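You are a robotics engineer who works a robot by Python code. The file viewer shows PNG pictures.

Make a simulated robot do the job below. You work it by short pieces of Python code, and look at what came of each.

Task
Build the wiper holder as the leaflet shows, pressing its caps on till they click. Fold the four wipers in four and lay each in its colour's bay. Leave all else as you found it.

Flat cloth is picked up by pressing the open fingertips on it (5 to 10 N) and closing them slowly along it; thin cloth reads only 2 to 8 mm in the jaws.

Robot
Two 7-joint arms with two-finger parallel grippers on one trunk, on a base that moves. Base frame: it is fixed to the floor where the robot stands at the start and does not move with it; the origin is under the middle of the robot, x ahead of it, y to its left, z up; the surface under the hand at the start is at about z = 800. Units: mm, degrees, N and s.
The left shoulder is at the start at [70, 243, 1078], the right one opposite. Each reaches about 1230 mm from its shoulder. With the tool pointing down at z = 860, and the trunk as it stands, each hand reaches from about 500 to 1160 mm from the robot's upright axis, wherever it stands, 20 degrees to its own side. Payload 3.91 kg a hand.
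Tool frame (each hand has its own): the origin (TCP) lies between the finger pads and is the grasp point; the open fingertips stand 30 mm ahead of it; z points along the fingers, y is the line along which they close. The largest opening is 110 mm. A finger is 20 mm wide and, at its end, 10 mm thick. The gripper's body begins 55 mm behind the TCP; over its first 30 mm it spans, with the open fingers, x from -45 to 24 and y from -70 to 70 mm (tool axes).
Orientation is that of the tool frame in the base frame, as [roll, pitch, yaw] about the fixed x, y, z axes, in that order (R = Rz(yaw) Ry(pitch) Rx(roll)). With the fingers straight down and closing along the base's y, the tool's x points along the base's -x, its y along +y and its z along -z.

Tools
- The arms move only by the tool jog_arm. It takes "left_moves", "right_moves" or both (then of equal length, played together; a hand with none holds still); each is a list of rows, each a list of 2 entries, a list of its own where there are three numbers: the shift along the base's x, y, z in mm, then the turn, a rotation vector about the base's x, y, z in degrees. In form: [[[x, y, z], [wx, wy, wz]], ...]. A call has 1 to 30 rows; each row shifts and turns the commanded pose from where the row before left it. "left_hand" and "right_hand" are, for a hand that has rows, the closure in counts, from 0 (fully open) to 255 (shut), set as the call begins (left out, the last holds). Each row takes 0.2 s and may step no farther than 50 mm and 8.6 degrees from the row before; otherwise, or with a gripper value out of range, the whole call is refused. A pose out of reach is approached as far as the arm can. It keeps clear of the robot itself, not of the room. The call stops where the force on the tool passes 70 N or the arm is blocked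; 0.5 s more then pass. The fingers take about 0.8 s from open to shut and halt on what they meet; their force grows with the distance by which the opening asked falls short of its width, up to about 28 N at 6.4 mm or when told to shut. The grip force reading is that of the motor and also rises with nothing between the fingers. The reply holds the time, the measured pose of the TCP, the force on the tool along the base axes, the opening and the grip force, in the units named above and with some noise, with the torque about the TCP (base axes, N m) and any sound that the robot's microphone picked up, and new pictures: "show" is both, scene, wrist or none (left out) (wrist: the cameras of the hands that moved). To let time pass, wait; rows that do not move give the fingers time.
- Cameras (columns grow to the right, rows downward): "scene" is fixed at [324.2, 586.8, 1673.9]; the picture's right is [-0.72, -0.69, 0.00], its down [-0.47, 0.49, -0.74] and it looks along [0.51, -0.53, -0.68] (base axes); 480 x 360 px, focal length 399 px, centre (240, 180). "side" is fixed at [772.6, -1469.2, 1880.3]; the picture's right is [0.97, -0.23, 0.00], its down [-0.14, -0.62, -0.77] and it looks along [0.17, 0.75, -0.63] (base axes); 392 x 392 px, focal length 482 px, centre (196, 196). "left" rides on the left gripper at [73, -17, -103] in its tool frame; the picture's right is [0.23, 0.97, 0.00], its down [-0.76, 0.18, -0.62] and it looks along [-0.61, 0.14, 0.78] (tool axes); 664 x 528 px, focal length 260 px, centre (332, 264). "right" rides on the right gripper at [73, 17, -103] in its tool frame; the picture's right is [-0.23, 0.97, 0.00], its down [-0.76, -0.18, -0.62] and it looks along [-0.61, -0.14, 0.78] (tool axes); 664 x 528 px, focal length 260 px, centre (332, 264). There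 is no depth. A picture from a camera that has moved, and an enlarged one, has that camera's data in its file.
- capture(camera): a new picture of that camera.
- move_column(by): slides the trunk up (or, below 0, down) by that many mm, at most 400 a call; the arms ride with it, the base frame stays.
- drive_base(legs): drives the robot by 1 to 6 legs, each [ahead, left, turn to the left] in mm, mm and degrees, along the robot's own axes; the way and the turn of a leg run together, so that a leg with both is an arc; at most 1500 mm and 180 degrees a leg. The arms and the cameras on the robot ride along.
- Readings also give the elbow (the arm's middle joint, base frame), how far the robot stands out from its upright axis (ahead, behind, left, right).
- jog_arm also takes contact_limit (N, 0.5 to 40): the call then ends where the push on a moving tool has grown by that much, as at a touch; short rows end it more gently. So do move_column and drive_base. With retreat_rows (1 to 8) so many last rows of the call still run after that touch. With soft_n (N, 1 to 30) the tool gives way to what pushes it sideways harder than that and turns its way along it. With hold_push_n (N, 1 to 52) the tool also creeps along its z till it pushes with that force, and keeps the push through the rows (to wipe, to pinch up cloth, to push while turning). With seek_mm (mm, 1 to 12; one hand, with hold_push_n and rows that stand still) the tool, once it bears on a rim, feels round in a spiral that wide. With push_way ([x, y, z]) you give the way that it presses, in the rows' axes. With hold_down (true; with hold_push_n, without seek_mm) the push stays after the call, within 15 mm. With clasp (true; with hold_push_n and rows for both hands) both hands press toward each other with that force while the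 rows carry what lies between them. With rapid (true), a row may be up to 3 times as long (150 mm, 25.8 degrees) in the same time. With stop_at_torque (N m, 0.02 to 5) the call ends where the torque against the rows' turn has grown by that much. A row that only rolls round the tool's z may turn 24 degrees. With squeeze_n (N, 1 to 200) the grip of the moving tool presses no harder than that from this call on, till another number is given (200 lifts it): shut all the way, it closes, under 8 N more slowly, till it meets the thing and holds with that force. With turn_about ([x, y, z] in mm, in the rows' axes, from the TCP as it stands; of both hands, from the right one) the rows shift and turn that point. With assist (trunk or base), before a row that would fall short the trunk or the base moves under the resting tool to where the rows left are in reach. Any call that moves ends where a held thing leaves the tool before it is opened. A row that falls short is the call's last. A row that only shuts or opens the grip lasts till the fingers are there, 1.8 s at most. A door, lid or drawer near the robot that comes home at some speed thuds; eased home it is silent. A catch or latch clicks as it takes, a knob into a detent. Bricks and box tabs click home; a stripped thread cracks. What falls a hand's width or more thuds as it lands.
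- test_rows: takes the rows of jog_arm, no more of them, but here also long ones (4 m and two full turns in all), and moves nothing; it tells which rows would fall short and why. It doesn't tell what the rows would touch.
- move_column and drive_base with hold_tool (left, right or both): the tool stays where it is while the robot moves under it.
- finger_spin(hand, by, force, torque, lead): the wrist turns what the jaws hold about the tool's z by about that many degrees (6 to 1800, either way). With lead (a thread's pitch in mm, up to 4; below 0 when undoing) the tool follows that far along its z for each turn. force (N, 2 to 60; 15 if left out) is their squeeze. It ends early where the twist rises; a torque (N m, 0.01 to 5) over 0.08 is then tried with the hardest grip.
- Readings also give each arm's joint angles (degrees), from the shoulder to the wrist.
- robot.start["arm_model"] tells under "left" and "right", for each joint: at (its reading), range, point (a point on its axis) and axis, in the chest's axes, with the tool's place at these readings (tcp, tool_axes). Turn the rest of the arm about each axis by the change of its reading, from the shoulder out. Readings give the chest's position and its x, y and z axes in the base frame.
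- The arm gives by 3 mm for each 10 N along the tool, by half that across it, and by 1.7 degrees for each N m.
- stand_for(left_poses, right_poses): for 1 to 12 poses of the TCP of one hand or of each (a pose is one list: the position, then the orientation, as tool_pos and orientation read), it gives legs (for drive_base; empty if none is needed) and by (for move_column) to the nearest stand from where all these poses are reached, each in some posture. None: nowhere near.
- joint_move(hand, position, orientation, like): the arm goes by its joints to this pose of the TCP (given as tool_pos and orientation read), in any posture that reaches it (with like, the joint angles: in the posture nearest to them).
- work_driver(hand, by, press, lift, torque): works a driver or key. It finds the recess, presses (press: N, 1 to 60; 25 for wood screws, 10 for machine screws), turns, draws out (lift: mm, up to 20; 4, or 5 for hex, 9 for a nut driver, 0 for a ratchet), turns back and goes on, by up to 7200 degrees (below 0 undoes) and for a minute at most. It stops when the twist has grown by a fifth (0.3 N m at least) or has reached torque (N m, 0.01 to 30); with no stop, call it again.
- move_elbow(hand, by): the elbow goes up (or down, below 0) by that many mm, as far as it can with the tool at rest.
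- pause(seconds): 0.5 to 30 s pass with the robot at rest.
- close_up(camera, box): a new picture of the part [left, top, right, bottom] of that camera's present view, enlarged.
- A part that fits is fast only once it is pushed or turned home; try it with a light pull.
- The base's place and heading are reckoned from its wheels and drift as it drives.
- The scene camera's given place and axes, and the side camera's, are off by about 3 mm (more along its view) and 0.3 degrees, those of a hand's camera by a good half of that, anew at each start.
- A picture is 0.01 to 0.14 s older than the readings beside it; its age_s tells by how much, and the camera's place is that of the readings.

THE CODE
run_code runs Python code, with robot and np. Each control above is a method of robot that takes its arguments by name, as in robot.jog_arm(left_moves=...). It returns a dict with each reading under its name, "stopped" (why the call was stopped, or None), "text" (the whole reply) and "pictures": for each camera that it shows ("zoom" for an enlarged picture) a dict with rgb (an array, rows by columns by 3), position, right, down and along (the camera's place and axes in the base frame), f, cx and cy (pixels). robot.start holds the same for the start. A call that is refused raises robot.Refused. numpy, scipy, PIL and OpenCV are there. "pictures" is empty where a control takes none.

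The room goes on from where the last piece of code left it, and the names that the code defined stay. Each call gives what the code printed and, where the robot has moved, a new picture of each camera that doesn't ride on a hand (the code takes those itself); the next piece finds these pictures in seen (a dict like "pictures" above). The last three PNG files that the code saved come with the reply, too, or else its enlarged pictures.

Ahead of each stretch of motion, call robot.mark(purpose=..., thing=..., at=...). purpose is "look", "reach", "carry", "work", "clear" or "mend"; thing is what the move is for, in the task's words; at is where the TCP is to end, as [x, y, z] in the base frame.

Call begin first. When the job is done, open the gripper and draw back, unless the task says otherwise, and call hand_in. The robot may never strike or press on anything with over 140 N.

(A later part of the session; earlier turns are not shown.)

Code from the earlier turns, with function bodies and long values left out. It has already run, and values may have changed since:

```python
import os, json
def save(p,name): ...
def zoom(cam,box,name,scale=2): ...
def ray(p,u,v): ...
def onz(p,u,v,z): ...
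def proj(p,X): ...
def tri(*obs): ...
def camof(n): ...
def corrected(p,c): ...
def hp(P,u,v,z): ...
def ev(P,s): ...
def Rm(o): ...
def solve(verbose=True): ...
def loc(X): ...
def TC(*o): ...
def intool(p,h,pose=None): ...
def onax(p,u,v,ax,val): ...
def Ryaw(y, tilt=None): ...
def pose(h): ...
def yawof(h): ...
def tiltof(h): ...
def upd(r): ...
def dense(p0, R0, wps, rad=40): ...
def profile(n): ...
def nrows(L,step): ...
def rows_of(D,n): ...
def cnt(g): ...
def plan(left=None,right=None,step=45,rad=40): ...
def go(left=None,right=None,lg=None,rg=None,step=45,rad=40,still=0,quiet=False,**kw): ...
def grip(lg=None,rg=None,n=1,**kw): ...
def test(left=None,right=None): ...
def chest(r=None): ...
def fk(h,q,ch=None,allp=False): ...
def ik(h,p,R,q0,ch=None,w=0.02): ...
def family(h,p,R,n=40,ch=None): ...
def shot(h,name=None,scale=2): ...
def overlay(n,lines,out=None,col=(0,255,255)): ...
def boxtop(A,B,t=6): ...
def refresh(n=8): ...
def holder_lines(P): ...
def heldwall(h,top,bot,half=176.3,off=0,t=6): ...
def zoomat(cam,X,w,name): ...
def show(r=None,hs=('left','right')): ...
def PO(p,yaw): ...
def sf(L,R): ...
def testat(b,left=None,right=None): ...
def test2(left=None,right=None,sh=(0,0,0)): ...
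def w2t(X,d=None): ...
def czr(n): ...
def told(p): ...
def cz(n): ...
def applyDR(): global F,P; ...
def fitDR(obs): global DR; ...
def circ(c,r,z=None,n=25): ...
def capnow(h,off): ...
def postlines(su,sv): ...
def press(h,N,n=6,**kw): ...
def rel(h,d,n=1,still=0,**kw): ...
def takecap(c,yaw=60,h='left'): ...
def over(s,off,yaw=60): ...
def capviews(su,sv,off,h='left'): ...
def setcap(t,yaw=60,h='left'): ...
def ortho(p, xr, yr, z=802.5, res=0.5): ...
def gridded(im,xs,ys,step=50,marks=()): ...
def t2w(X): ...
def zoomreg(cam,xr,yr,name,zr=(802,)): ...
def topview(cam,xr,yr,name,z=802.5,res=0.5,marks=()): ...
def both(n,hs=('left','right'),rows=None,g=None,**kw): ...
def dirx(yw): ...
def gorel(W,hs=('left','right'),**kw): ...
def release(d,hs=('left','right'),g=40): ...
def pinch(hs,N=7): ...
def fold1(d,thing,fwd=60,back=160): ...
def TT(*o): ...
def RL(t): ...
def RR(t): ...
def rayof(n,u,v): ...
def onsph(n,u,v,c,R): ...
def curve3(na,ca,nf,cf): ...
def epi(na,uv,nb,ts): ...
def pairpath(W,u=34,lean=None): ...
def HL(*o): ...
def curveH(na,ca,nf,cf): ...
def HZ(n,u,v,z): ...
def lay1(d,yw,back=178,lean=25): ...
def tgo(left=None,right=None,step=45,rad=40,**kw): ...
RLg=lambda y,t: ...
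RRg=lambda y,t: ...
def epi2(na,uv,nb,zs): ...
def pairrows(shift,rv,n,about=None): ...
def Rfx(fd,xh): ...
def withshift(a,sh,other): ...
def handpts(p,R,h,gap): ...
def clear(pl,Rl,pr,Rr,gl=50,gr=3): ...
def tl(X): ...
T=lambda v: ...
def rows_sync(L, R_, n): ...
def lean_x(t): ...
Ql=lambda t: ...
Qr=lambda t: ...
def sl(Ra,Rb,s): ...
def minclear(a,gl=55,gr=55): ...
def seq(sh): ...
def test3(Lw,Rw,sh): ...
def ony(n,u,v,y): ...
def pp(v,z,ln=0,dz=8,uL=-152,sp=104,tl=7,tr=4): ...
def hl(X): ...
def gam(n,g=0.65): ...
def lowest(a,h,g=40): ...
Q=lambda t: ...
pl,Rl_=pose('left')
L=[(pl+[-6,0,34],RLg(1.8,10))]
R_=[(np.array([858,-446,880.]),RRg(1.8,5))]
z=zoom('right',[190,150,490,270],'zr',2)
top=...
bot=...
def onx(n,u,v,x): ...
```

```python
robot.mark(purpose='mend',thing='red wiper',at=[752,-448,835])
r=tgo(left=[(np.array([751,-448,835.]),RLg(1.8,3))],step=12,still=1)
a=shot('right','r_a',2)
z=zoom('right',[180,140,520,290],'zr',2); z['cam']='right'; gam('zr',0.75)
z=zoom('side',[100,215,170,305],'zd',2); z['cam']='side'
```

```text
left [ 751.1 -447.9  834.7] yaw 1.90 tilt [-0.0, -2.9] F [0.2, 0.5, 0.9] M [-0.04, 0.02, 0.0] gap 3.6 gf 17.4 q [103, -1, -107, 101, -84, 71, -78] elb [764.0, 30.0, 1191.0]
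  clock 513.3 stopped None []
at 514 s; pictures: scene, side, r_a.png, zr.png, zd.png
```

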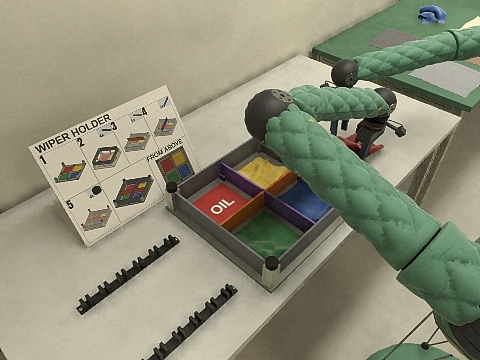

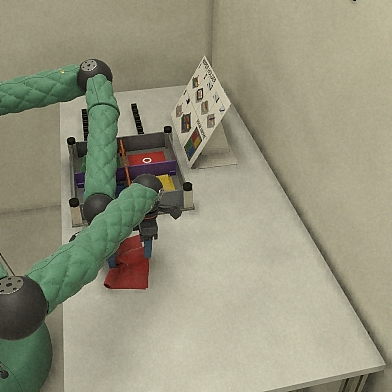

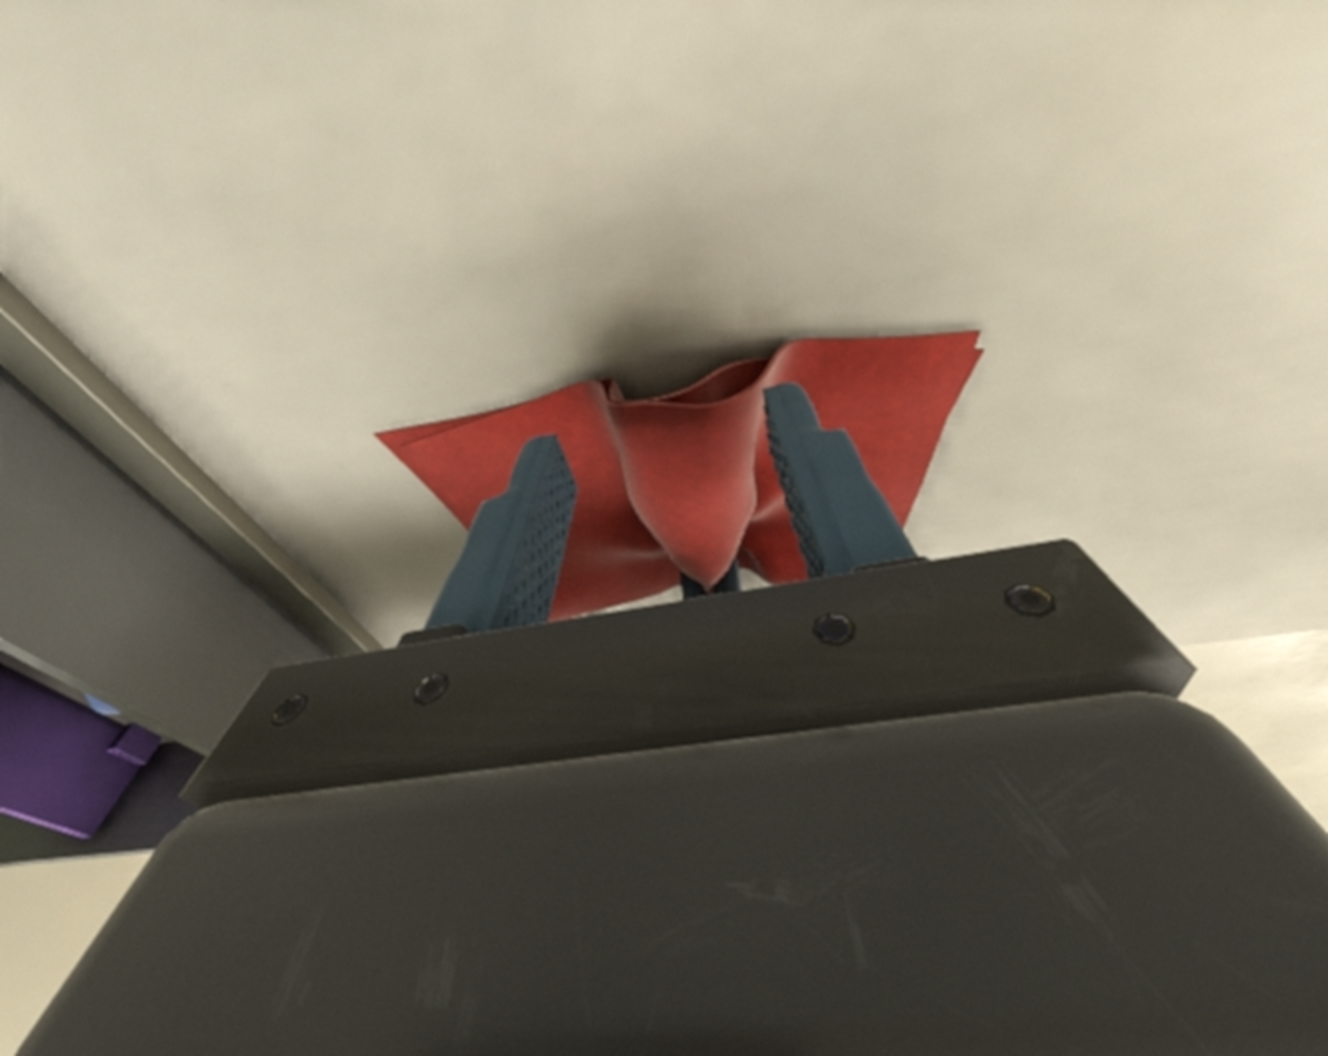

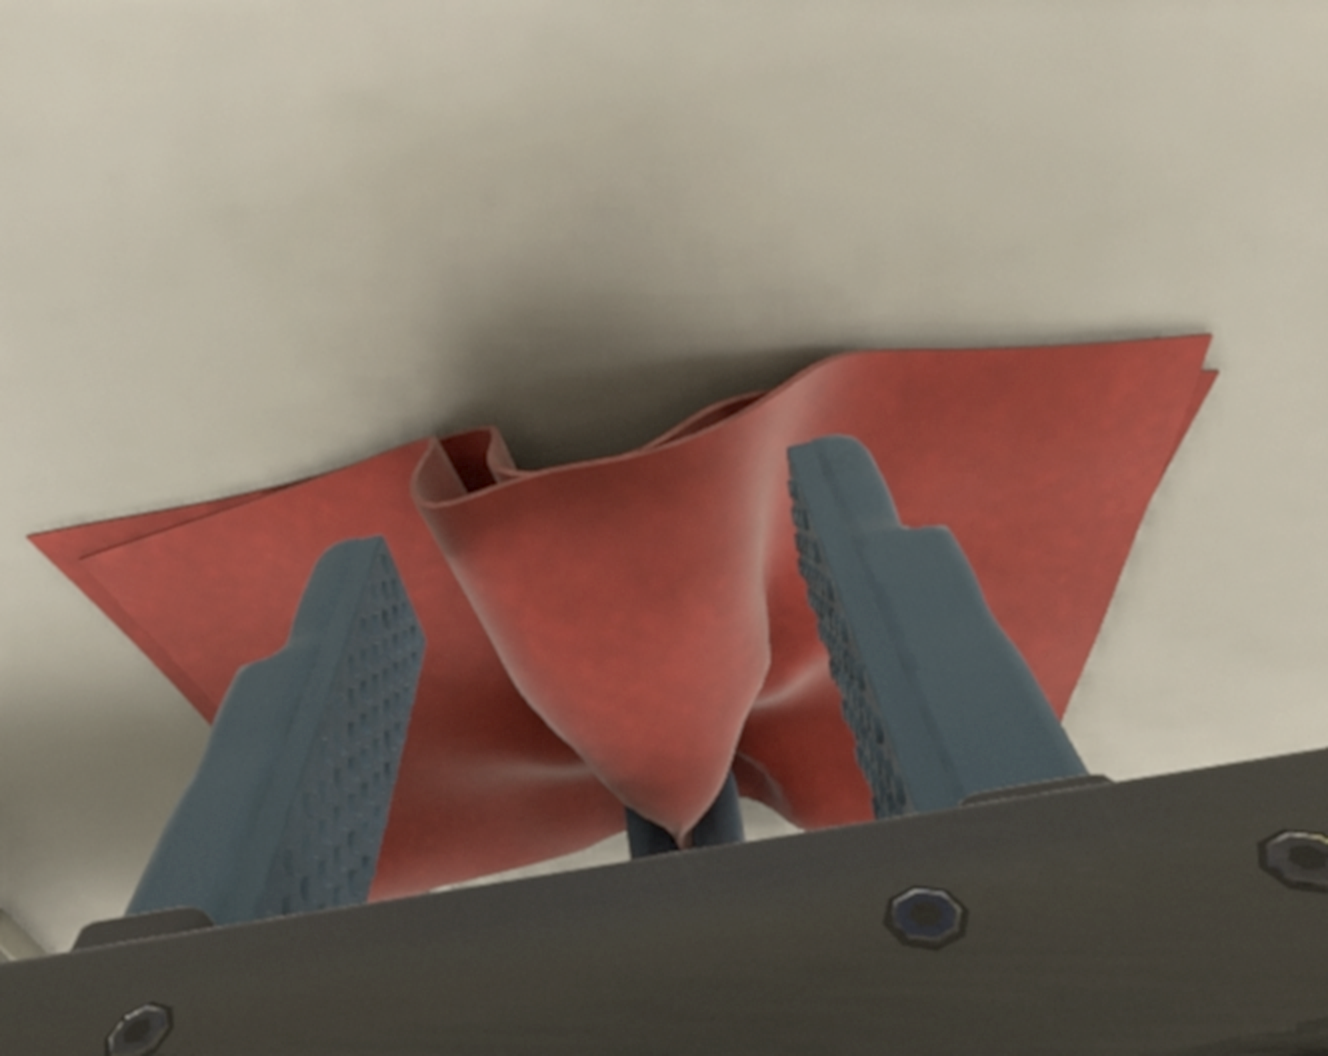

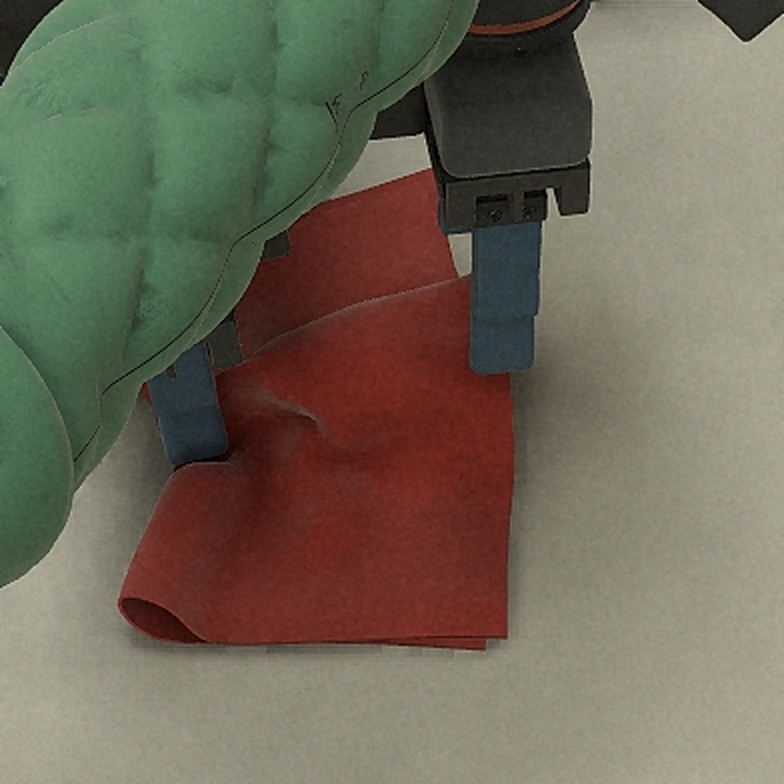

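```python
top=[(80,557),(200,515),(310,478),(400,447),(435,438),(418,465),(413,490),(435,506),(480,494),(530,475),(640,452),(720,422),(780,385),(820,362),(860,351),(1000,346),(1212,335)]
bot=[(27,537),(200,503),(310,478),(400,447),(445,436),(495,428),(492,460),(510,475),(560,468),(640,450),(700,412),(750,395),(860,378),(1000,372),(1218,372)]
c=curve3('zr',top[7:],'zd',[(508,638),(509,560),(512,480),(513,420),(510,375),(505,330),(497,265)])
print(onz(cz('zr'),80,557,804),onz(cz('zr'),27,537,802),onz(cz('zr'),310,478,804),onz(cz('zr'),435,438,808))
```

```text
[ 860. -424.  838.] [0.1, 0.1]
[ 860. -431.  837.] [0.0, 0.0]
[ 860. -439.  833.] [0.0, 0.0]
[ 859. -456.  831.] [0.0, 0.0]
[ 858. -470.  824.] [0.0, 0.0]
[ 856. -481.  812.] [0.0, 0.0]
[ 854. -489.  802.] [0.0, 0.0]
[ 852. -498.  797.] [0.0, 0.0]
[ 848. -522.  797.] [0.0, 0.0]
[ 844. -557.  802.] [0.8, 0.8]
[ 844.7 -341.2  804. ] [ 850.1 -332.1  802. ] [ 851.8 -392.9  804. ] [ 856.8 -419.5  808. ]
at 514 s; pictures: none, as the robot has not moved
```

```python
for nm,cv,xs in(('top',top,[844.7,848,852,855,857,858,859,860,860,860,859,857,855,853,851,847,843]),('bot',bot,[850,851,852,854.5,856,858,858.5,859,859,858,856,855,848,843,836])):
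    Xs=np.array([onx('zr',u,v,x) for (u,v),x in zip(cv,xs)]); Xs[:,2]=np.maximum(Xs[:,2],803); s=np.r_[0,np.cumsum(np.linalg.norm(np.diff(Xs,axis=0),axis=1))]
    print(nm); print(np.c_[Xs,s].round())
print(pose('right')[0],pose('left')[0])
```

```text
top
[[ 845. -341.  804.    0.]
 [ 848. -368.  803.   27.]
 [ 852. -393.  804.   52.]
 [ 855. -412.  805.   72.]
 [ 857. -420.  808.   80.]
 [ 858. -418.  819.   91.]
 [ 859. -419.  829.  101.]
 [ 860. -423.  838.  111.]
 [ 860. -431.  836.  118.]
 [ 860. -439.  834.  127.]
 [ 859. -456.  831.  144.]
 [ 857. -470.  823.  160.]
 [ 855. -481.  810.  178.]
 [ 853. -490.  803.  189.]
 [ 851. -498.  803.  197.]
 [ 847. -523.  803.  223.]
 [ 843. -559.  803.  259.]]
bot
[[ 850. -332.  803.    0.]
 [ 851. -370.  804.   38.]
 [ 852. -393.  804.   61.]
 [ 854. -412.  804.   80.]
 [ 856. -421.  806.   90.]
 [ 858. -431.  811.  101.]
 [ 858. -432.  823.  113.]
 [ 859. -435.  831.  121.]
 [ 859. -443.  831.  130.]
 [ 858. -456.  829.  143.]
 [ 856. -467.  816.  159.]
 [ 855. -476.  812.  170.]
 [ 848. -497.  803.  193.]
 [ 843. -523.  803.  220.]
 [ 836. -561.  803.  259.]]
[ 858.2 -445.9  879.9] [ 751.1 -447.9  834.7]
at 514 s; pictures: none, as the robot has not moved
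```

```python
robot.mark(purpose='mend',thing='red wiper',at=[770,-448,834])
r=tgo(left=[(np.array([770,-447.5,834.]),RLg(1.8,3))],right=[(np.array([879,-447,876.]),RRg(1.8,5))],step=9,still=1)
a=shot('right','r_a',2)
z=zoom('right',[170,140,520,290],'zr',2); z['cam']='right'; gam('zr',0.75)
z=zoom('side',[100,215,170,305],'zd',2); z['cam']='side'
```

```text
left [ 769.7 -447.2  834. ] yaw 1.90 tilt [-0.0, -2.9] F [0.0, 0.4, 0.8] M [-0.05, 0.02, -0.01] gap 3.6 gf 18.0 q [102, 0, -107, 99, -84, 71, -81] elb [765.0, 33.0, 1187.0]
right [ 878.4 -447.1  876.2] yaw -178.20 tilt [-0.05, 4.89] F [0.3, 0.4, 0.2] M [-0.05, 0.04, 0.01] gap 57.4 gf 0.0 q [104, 54, -108, 111, 98, -83, -126] elb [575.0, -829.0, 1152.0]
  clock 515.2 stopped None []
at 515 s; pictures: scene, side, r_a.png, zr.png, zd.png
```

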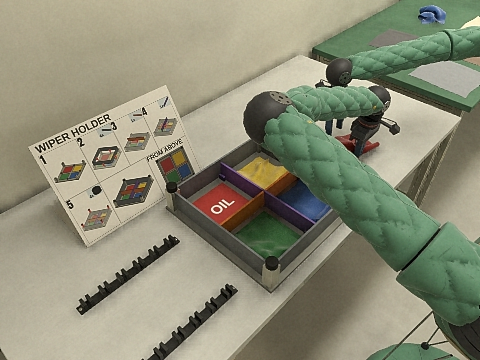

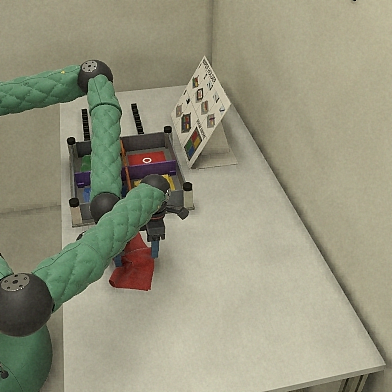

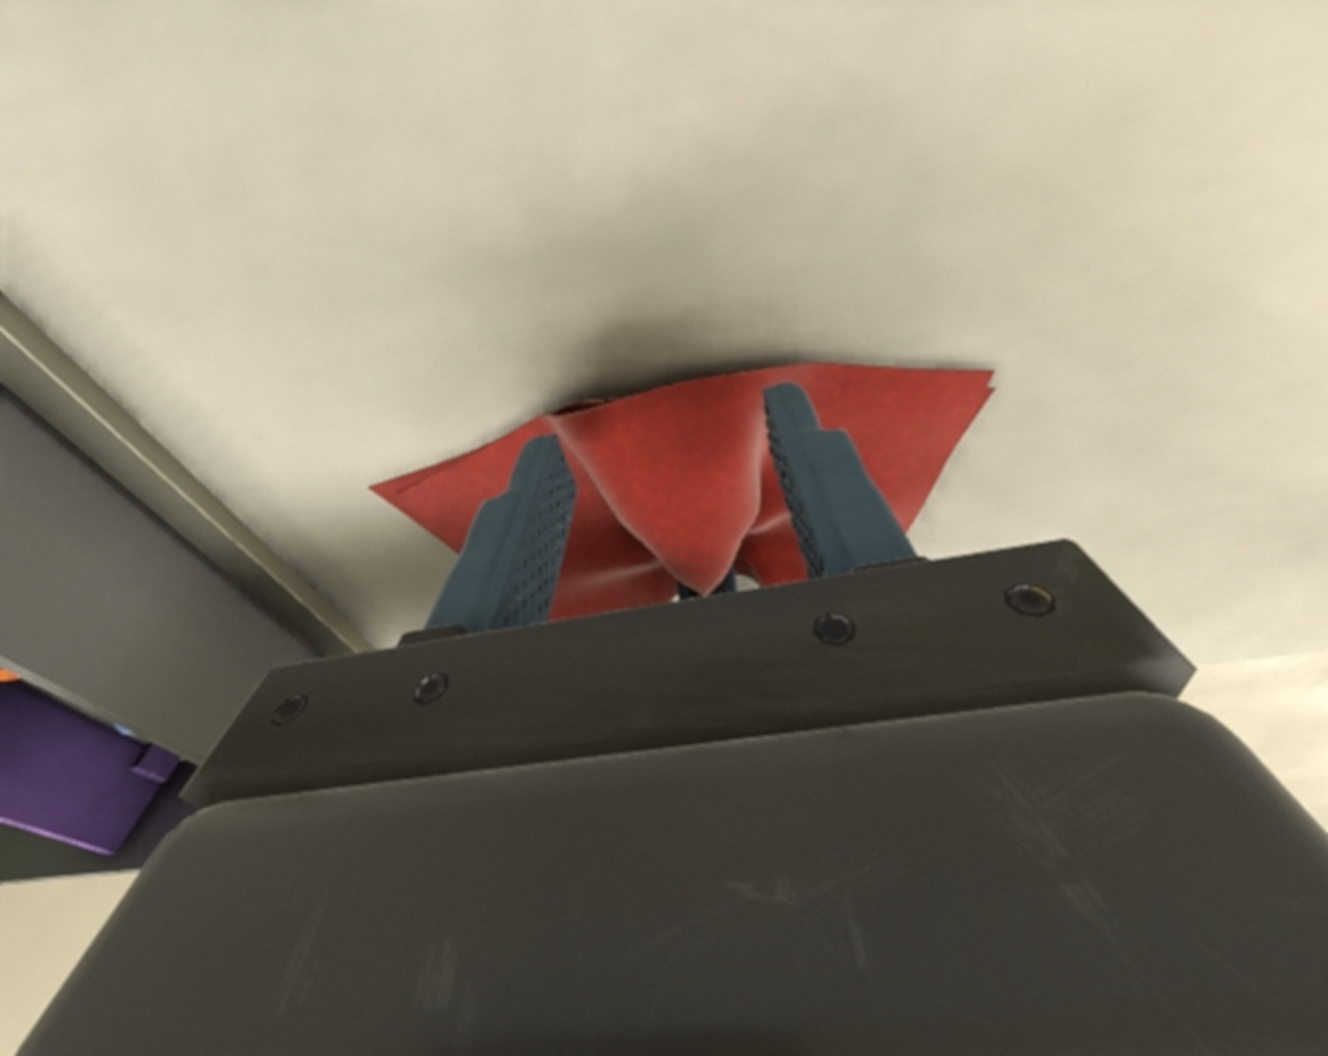

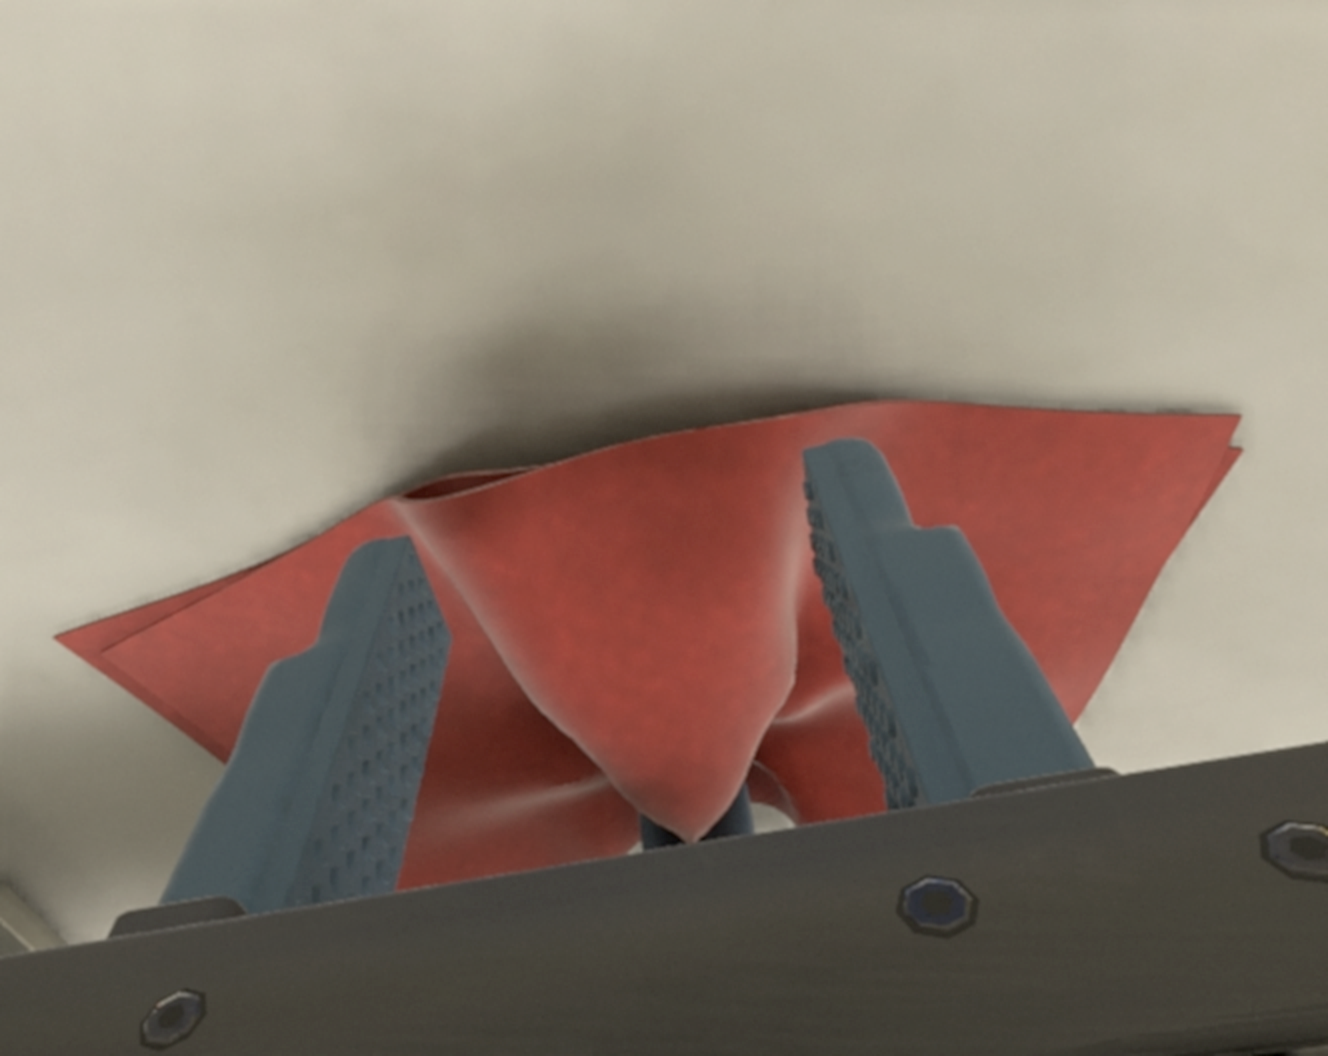

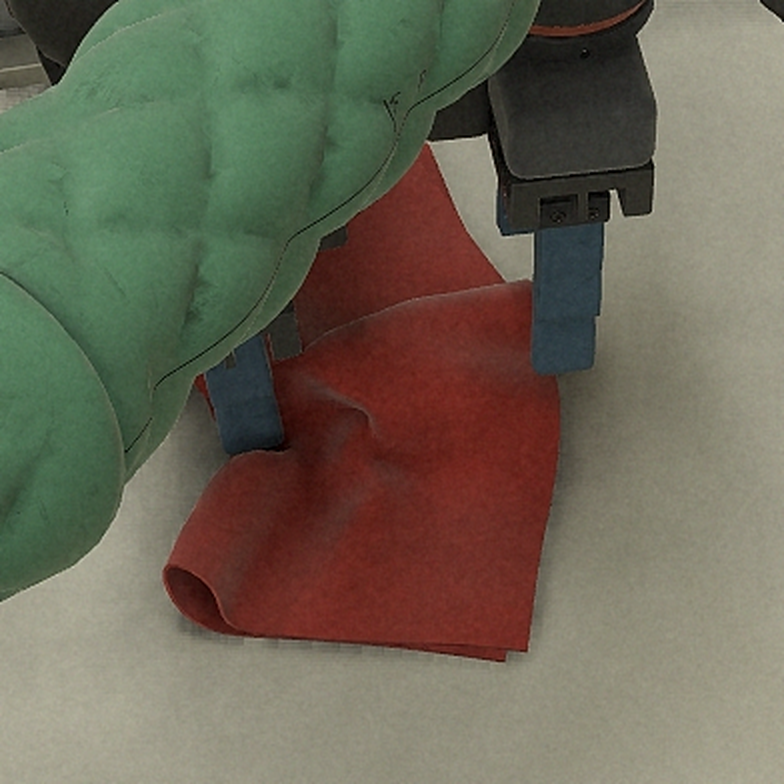

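```python
top=[(100,653),(180,608),(260,567),(340,522),(390,497),(420,498),(480,485),(540,466),(620,444),(700,429),(780,417),(840,405),(890,400),(1000,406),(1242,415)]
c=curve3('zr',top[5:],'zd',[(527,651),(538,570),(550,500),(558,440),(558,400),(554,372),(545,320),(533,280)])
print(onz(cz('zr'),100,653,804),onz(cz('zr'),54,637,802),onz(cz('zr'),260,567,804),onz(cz('zr'),1243,449,802))
print(curve3('zr',[(180,608),(260,567),(340,522),(390,497)],'zd',[(428,145),(445,190),(465,230),(503,280),(520,290)]))
```

```text
[ 874. -413.  817.] [0.0, 0.0]
[ 874. -425.  818.] [0.0, 0.0]
[ 875. -436.  815.] [0.1, 0.1]
[ 875. -450.  813.] [0.0, 0.0]
[ 874. -464.  812.] [0.0, 0.0]
[ 872. -479.  809.] [0.0, 0.0]
[ 868. -491.  801.] [0.0, 0.0]
[ 864. -501.  796.] [0.0, 0.0]
[ 858. -522.  796.] [0.0, 0.0]
[ 849. -564.  802.] [1.1, 1.1]
[ 844.3 -327.7  804. ] [ 849.2 -318.9  802. ] [ 858.1 -371.8  804. ] [ 842.7 -566.5  802. ]
[ 851. -350.  803.] [0.0, 0.0]
[ 857. -370.  801.] [0.0, 0.0]
[ 863. -391.  802.] [0.0, 0.0]
[ 869. -404.  806.] [0.1, 0.1]
[[ 851.2 -350.   802.8]
 [ 856.5 -370.4  801.2]
 [ 863.5 -390.9  801.7]
 [ 869.2 -404.2  806.4]]
at 515 s; pictures: none, as the robot has not moved
```

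```python
pl,Rl_=pose('left'); tipL=pl+Rl_.apply([0,0,30])
Rn=RLg(1.8,6); pL=tipL-Rn.apply([0,0,30])+[0,0,1]
R_=[(np.array([864,-444,856.]),RRg(1.8,9),8),(np.array([860.5,-444,839.]),RRg(1.8,10))]
print(pL,clear(pL,Rn,R_[-1][0]-[0,0,7],RRg(1.8,10),4,58))
robot.mark(purpose='work',thing='red wiper',at=[860,-444,832])
r=tgo(left=[(pL,Rn)],right=R_,step=14)
if r is not None:
    ok=pinch(('right',),8.5); print(ok)
a=shot('right','r_a',2); b=shot('left','l_a',2)
z=zoom('side',[100,215,170,305],'zd',2); z['cam']='side'
```

```text
[ 768.1 -447.3  834.9] 18.710136027687902
left [ 768.9 -447.8  835.1] yaw 1.40 tilt [0.25, -6.18] F [0.5, 0.3, 0.6] M [-0.01, 0.08, 0.01] gap 3.6 gf 17.8 q [104, -1, -109, 100, -86, 70, -79] elb [761.0, 26.0, 1201.0]
right [ 861.1 -444.   838.5] yaw -178.20 tilt [-0.4, 9.65] F [0.4, 0.4, 0.1] M [-0.05, 0.05, 0.02] gap 57.4 gf 0.0 q [102, 53, -110, 111, 100, -83, -126] elb [583.0, -825.0, 1140.0]
  clock 516.9 stopped None []
right [ 860.5 -443.8  833.3] yaw -178.20 tilt [-0.3, 9.65] F [-0.1, 1.3, 9.2] M [0.07, 0.04, 0.02] gap 57.3 gf 0.1 q [101, 53, -110, 111, 100, -83, -126] elb [583.0, -825.0, 1137.0]
  clock 518.3 stopped None ['left_mean force: [0.54, 0.5, 0.51]', 'right_mean force: [0.43, 0.82, 9.06]']
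right [ 860.7 -444.1  833.5] yaw -178.10 tilt [-0.22, 9.75] F [0.6, 1.7, 8.2] M [-0.03, 0.04, 0.02] gap 4.2 gf 17.6 q [101, 53, -110, 111, 100, -83, -127] elb [583.0, -825.0, 1135.0]
  clock 521.4 stopped None ['left_mean force: [0.48, 0.46, 0.62]', 'right_mean force: [0.53, 0.71, 8.57]']
True
at 521 s; pictures: scene, side, r_a.png, l_a.png, zd.png
```

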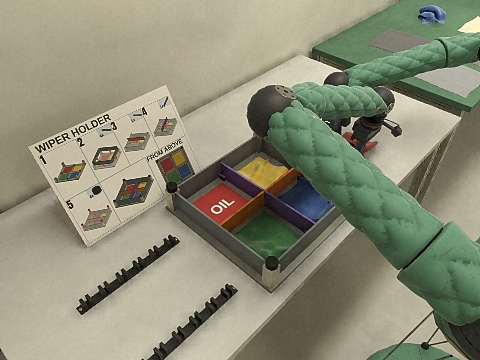

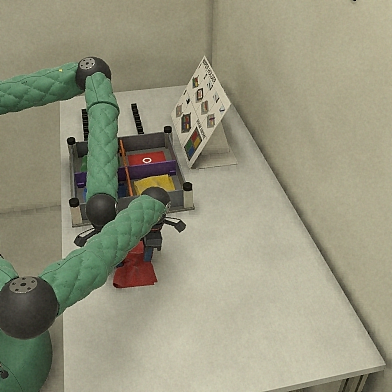

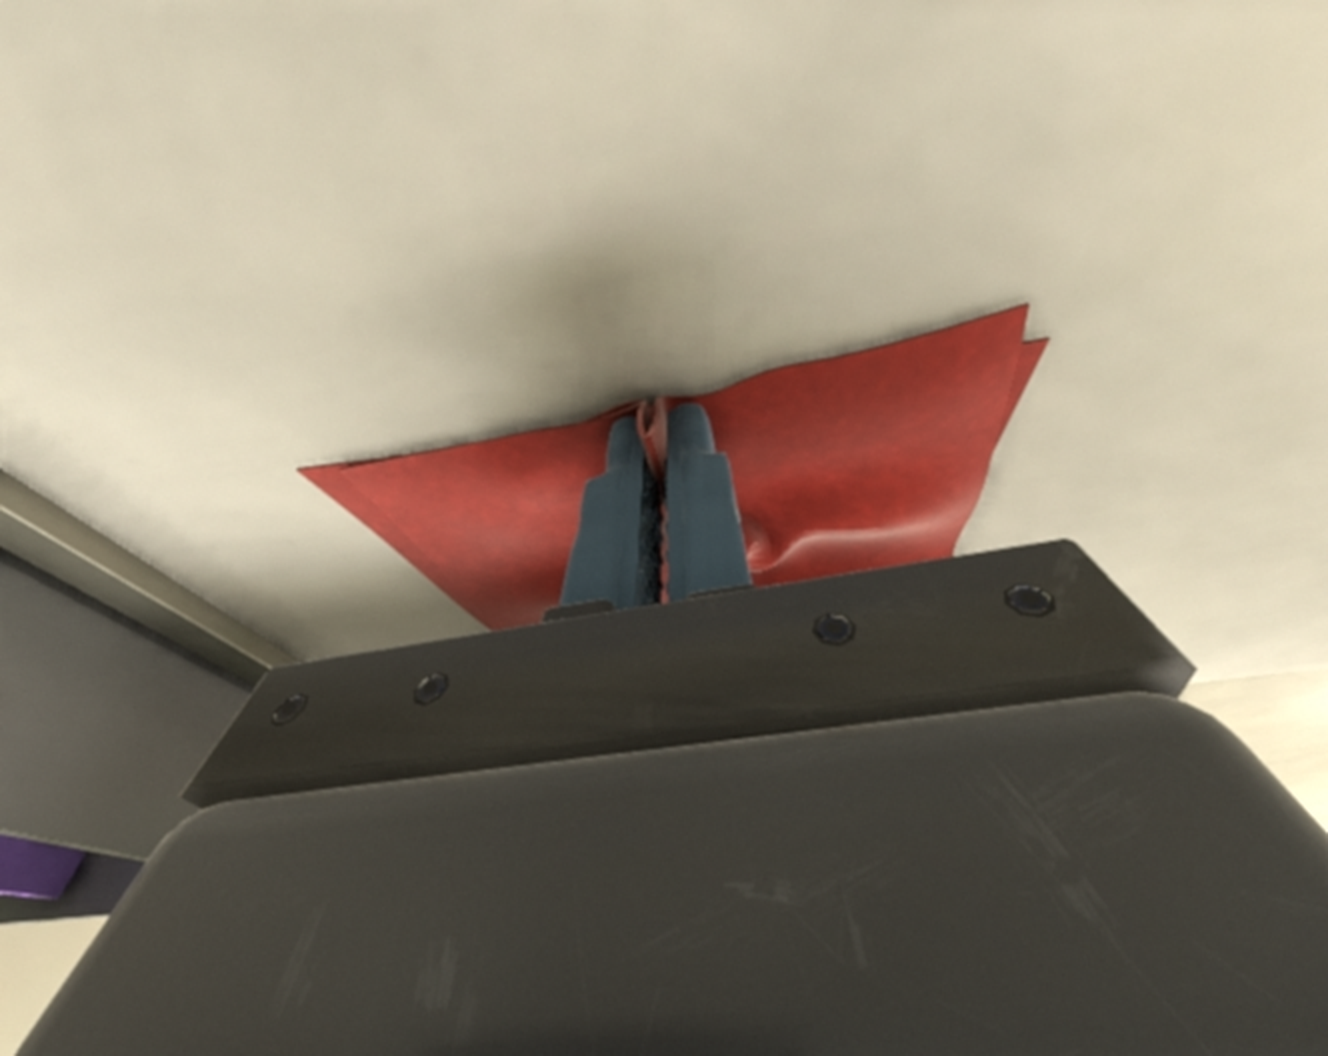

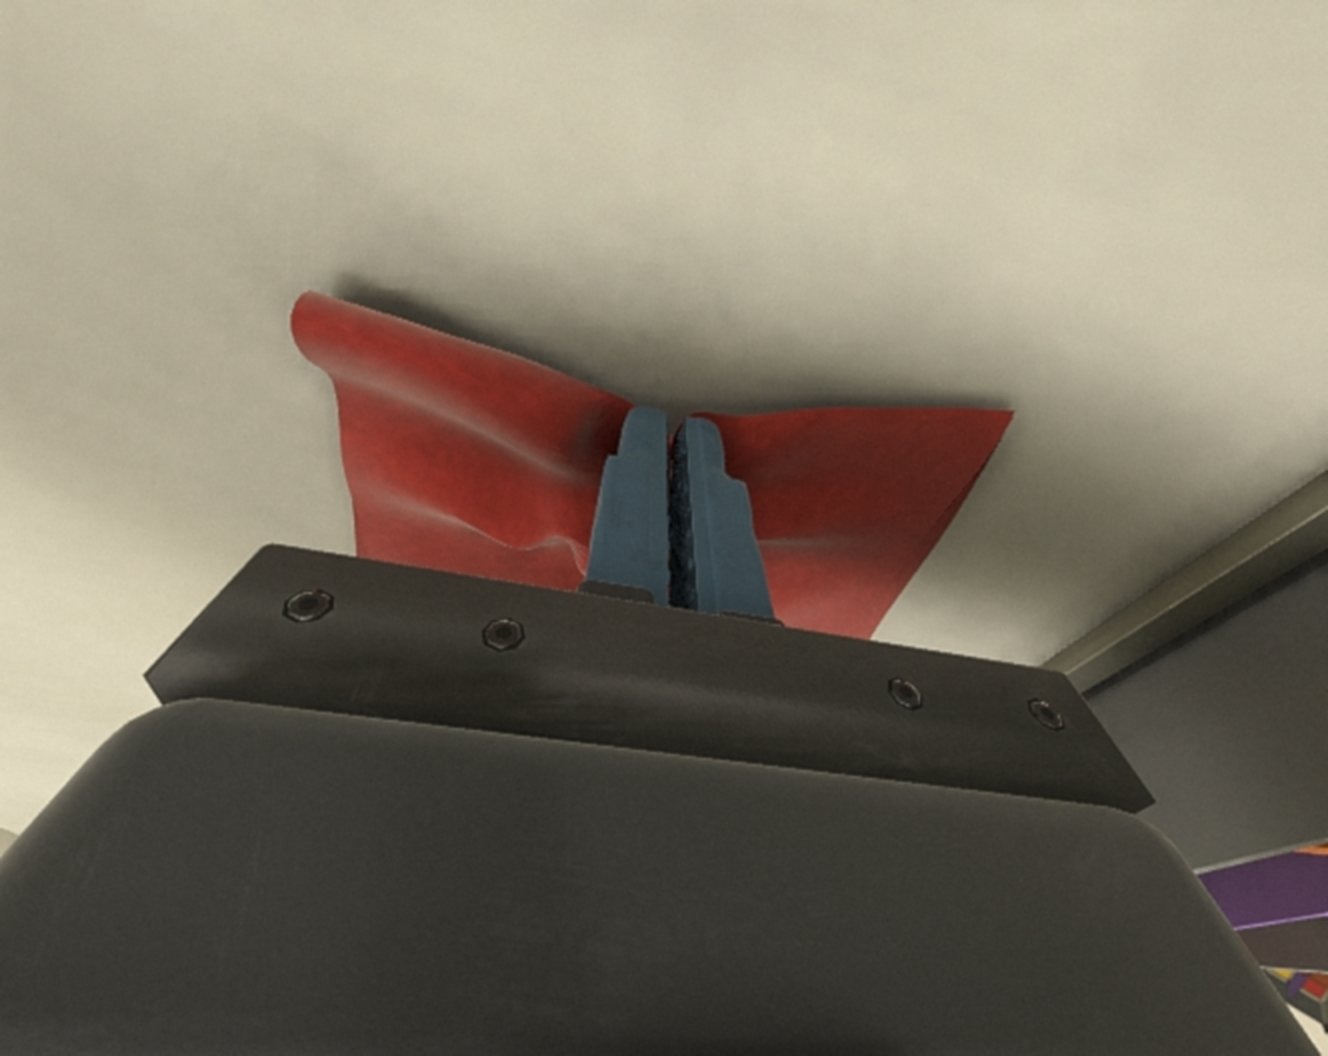

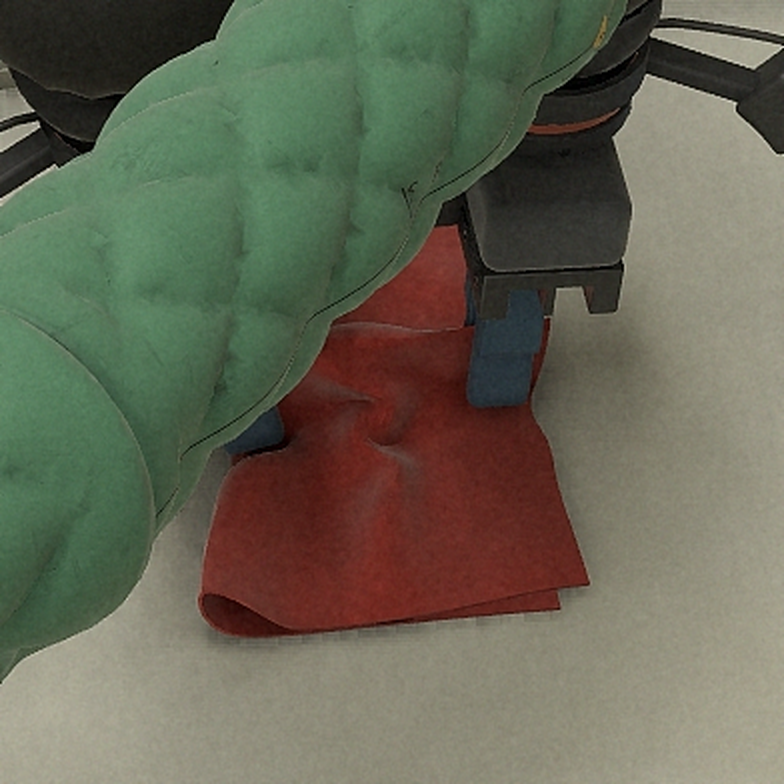

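```python
pl,Rl_=pose('left'); pr,Rr_=pose('right')
robot.mark(purpose='carry',thing='red wiper',at=pp(128,851,0,0,uL=34)[1][0].round().tolist())
L=[(pl+[-3,1,30],RLg(1.8,7),8),(np.array([790,-436,950.]),RL(7),30),(np.array([840,-380,1030.]),RL(7))]
R_=[(pr+[3,0,30],RRg(1.8,8),8),(np.array([893,-435,950.]),RR(6),30),(np.array([944,-379.5,1030.]),RR(5))]
a=plan(L,R_,25); print(minclear(a,4,4))
r=tgo(L,R_,step=25,still=2)
a=shot('right','r_a',2); b=shot('left','l_a',2)
z=zoom('side',[110,160,200,250],'zd',2); z['cam']='side'
s=shot('scene','s_a',2); sd=shot('side','d_a',2); os.remove('s_a.png'); os.remove('d_a.png')
print('top -y',TC(('s_a',332,170),('d_a',460,208)),'top +y',TC(('s_a',58,292),('d_a',408,114)))
print('bottom -y',onz(cz('d_a'),380,336,802),'bottom +y',onz(cz('s_a'),174,492,802))
```

```text
[19, 23, 24, 24, 25, 25, 25, 25, 25, 25, 26]
left [ 840.3 -379.9 1029.6] yaw 0.40 tilt [0.15, -6.98] F [2.7, 0.2, 0.3] M [-0.02, 0.03, 0.0] gap 3.5 gf 16.7 q [113, 8, -100, 98, -75, 81, -93] elb [733.0, 115.0, 1289.0]
right [ 943.1 -379.8 1026.9] yaw -179.80 tilt [-0.02, 5.39] F [-2.2, 0.2, 0.2] M [-0.04, 0.06, 0.01] gap 4.1 gf 17.4 q [111, 44, -103, 100, 109, -92, -126] elb [627.0, -760.0, 1221.0]
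  clock 524.1 stopped None ['left_mean force: [2.71, 0.42, 0.14]', 'right_mean force: [-1.98, 0.39, 0.39]']
top -y (array([1222.2,  -24. , 1064.2]), [1.1, 1.1]) top +y (array([1227.9,  391.5, 1063.1]), [3.3, 3.3])
bottom -y [1079.7  -11.1  802. ] bottom +y [1087.2  394.6  802. ]
at 525 s; pictures: scene, side, r_a.png, l_a.png, zd.png
```

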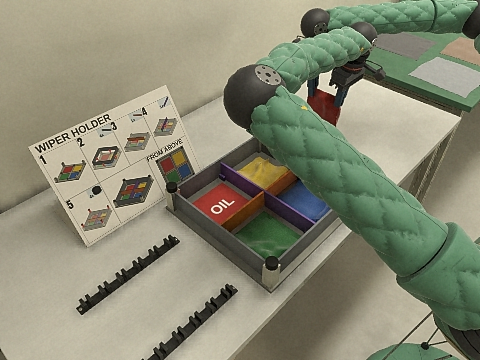

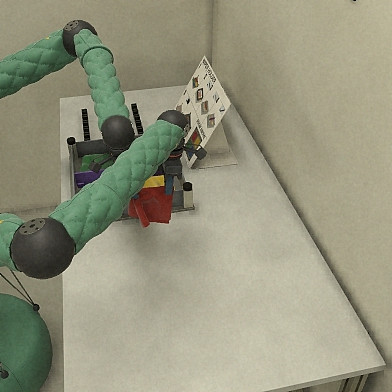

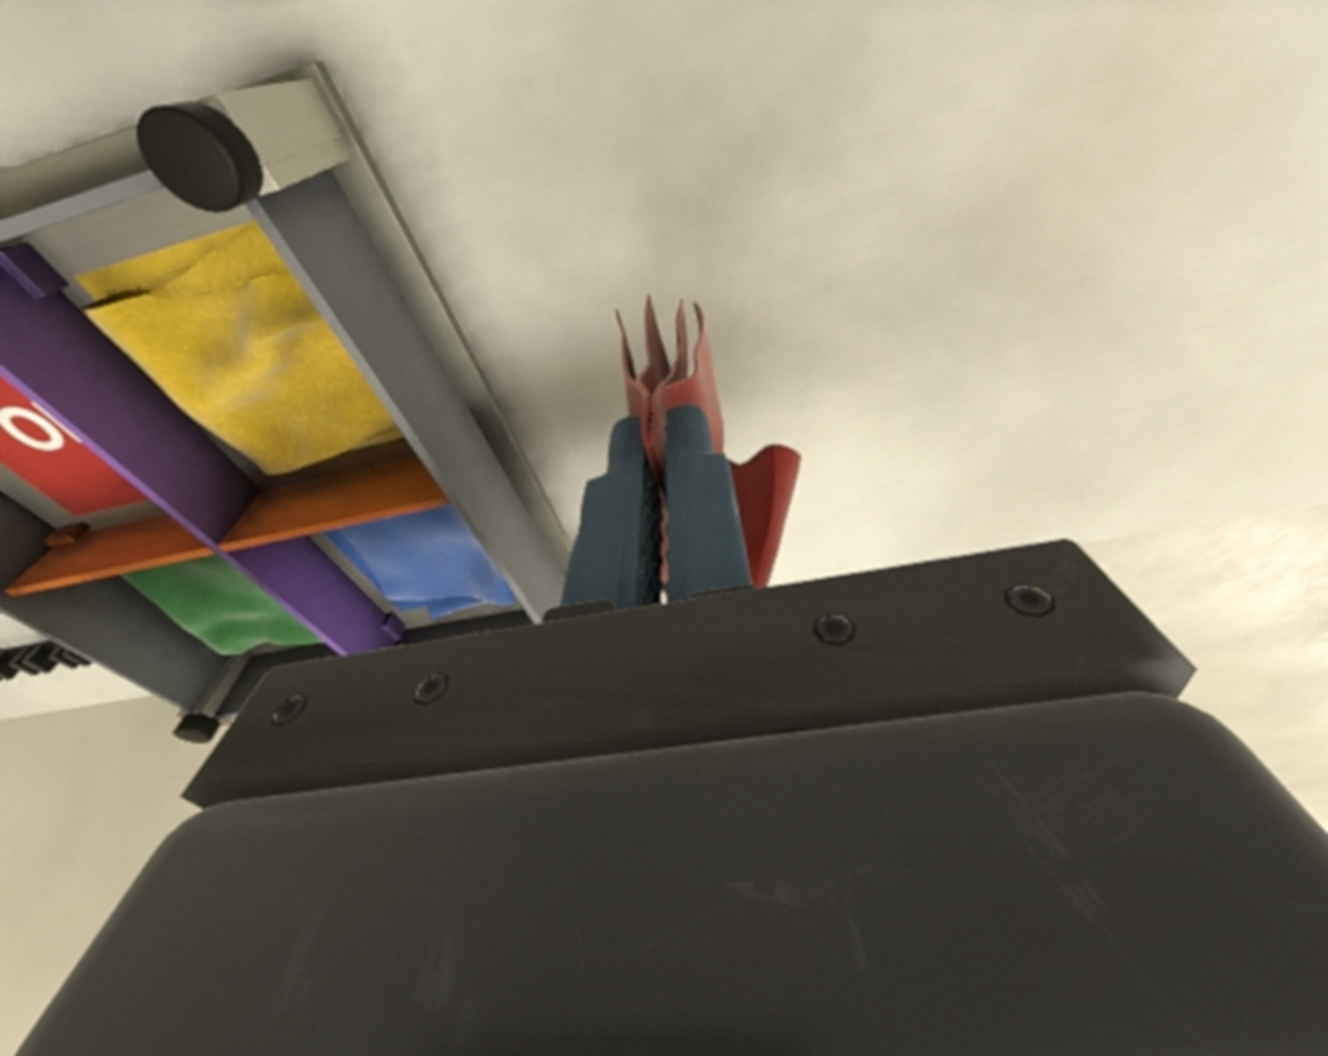

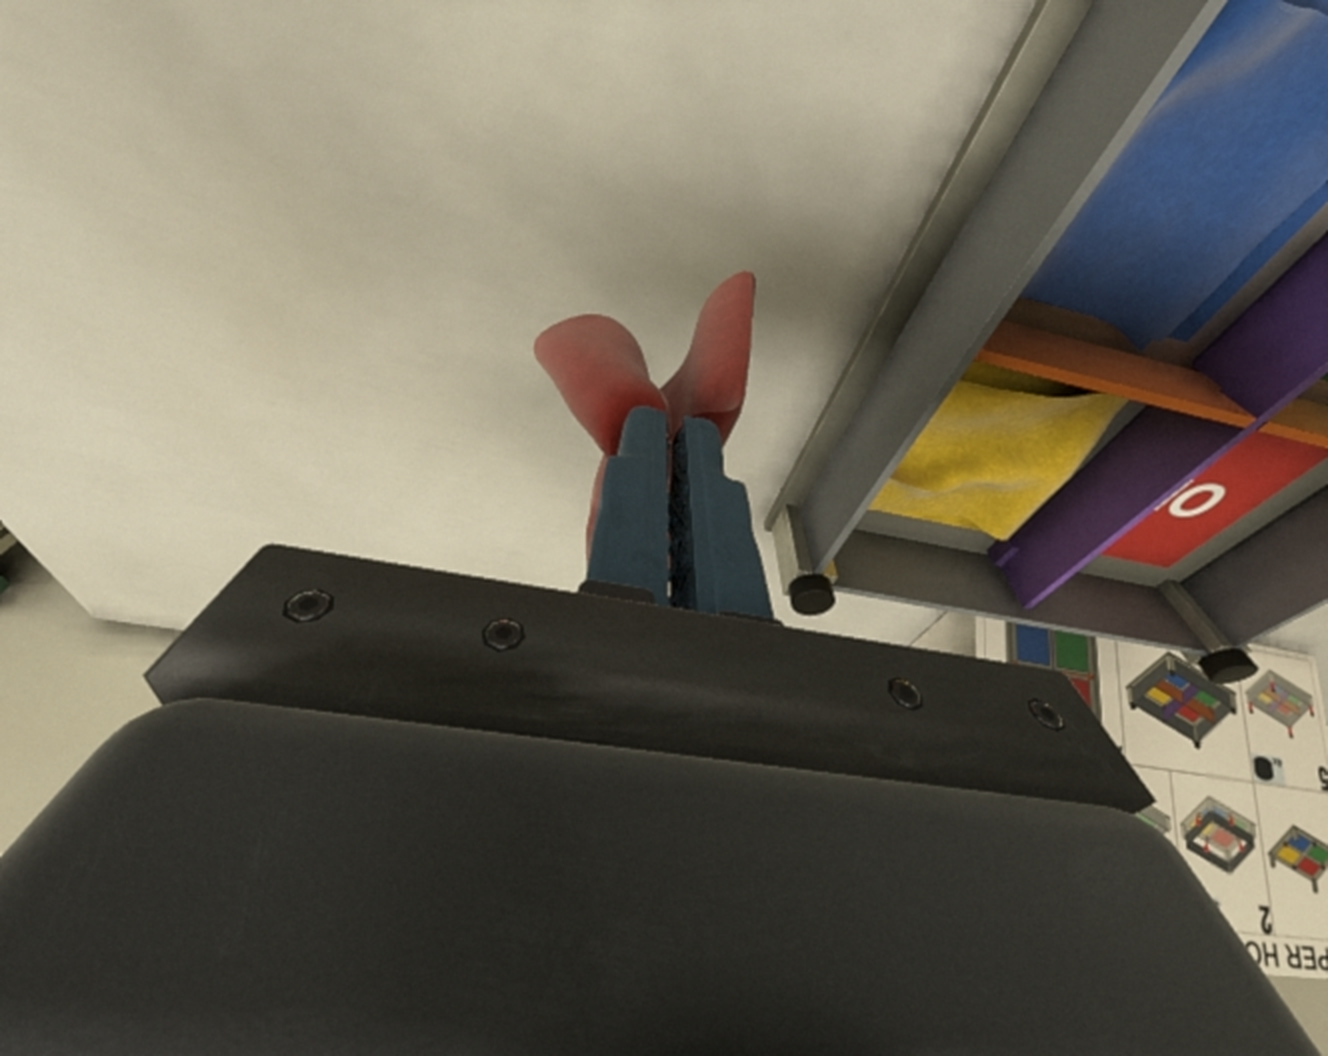

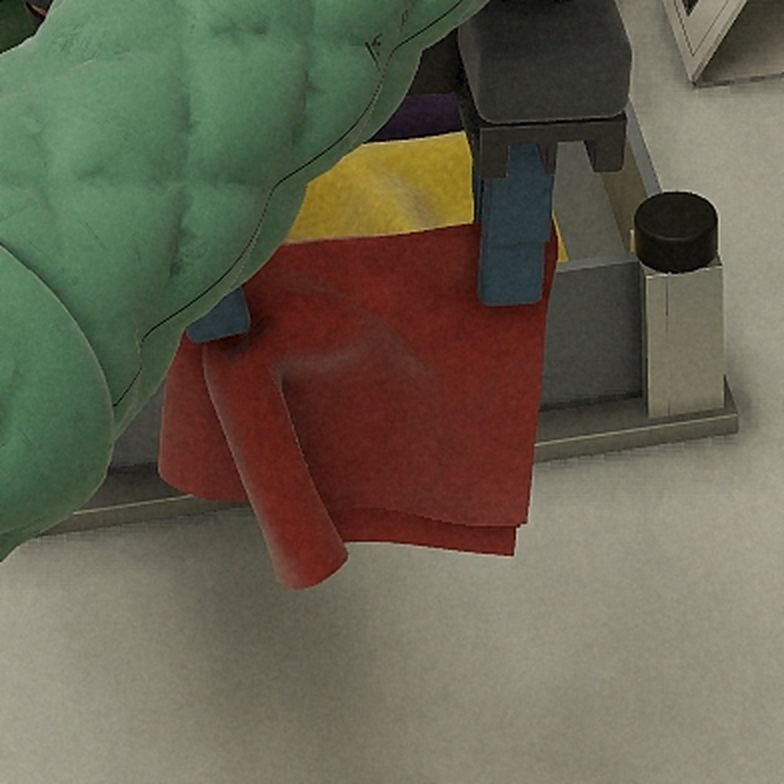

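```python
tcp=pose('right')[0]; print(tcp,pose('left')[0]-tcp)
print('wing- a',TT(('l_a',537,347),('zd',345,555)),TT(('r_a',800,456),('zd',285,585)),TT(('l_a',590,316),('zd',277,578)),TT(('l_a',545,335),('r_a',798,455)))
print('wing+',TT(('l_a',750,272),('zd',162,475)))
for uv in[(616,310),(648,295),(682,299),(697,302)]:
    print(uv,TT(('r_a',*uv),('zd',527,523)),TT(('r_a',*uv),('zd',514,555)))
z=zoom('scene',[295,75,365,140],'zs',2); z['cam']='scene'; gam('zs',0.75)
z=zoom('left',[250,120,400,240],'zl',2); z['cam']='left'; gam('zl',0.75)
```

```text
[ 943.1 -379.8 1026.9] [-102.8   -0.1    2.7]
wing- a (array([ -74.,  -49., -100.]), [5.4, 5.4]) (array([ -87.,  -51., -109.]), [5.5, 5.5]) (array([ -91.,  -33., -116.]), [0.9, 0.9]) (array([ -81.,  -51., -110.]), [1.8, 1.8])
wing+ (array([-124.,   25., -113.]), [0.5, 0.5])
(616, 310) (array([  -3.,   17., -150.]), [4.8, 4.8]) (array([  -8.,   19., -166.]), [5.2, 5.2])
(648, 295) (array([  -1.,    2., -141.]), [0.0, 0.0]) (array([  -6.,    4., -156.]), [0.2, 0.2])
(682, 299) (array([  -2.,  -12., -128.]), [0.7, 0.7]) (array([  -8.,  -11., -142.]), [0.6, 0.6])
(697, 302) (array([  -3.,  -18., -123.]), [0.8, 0.8]) (array([  -8.,  -18., -137.]), [0.7, 0.7])
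at 525 s; pictures: zs.png, zl.png
```

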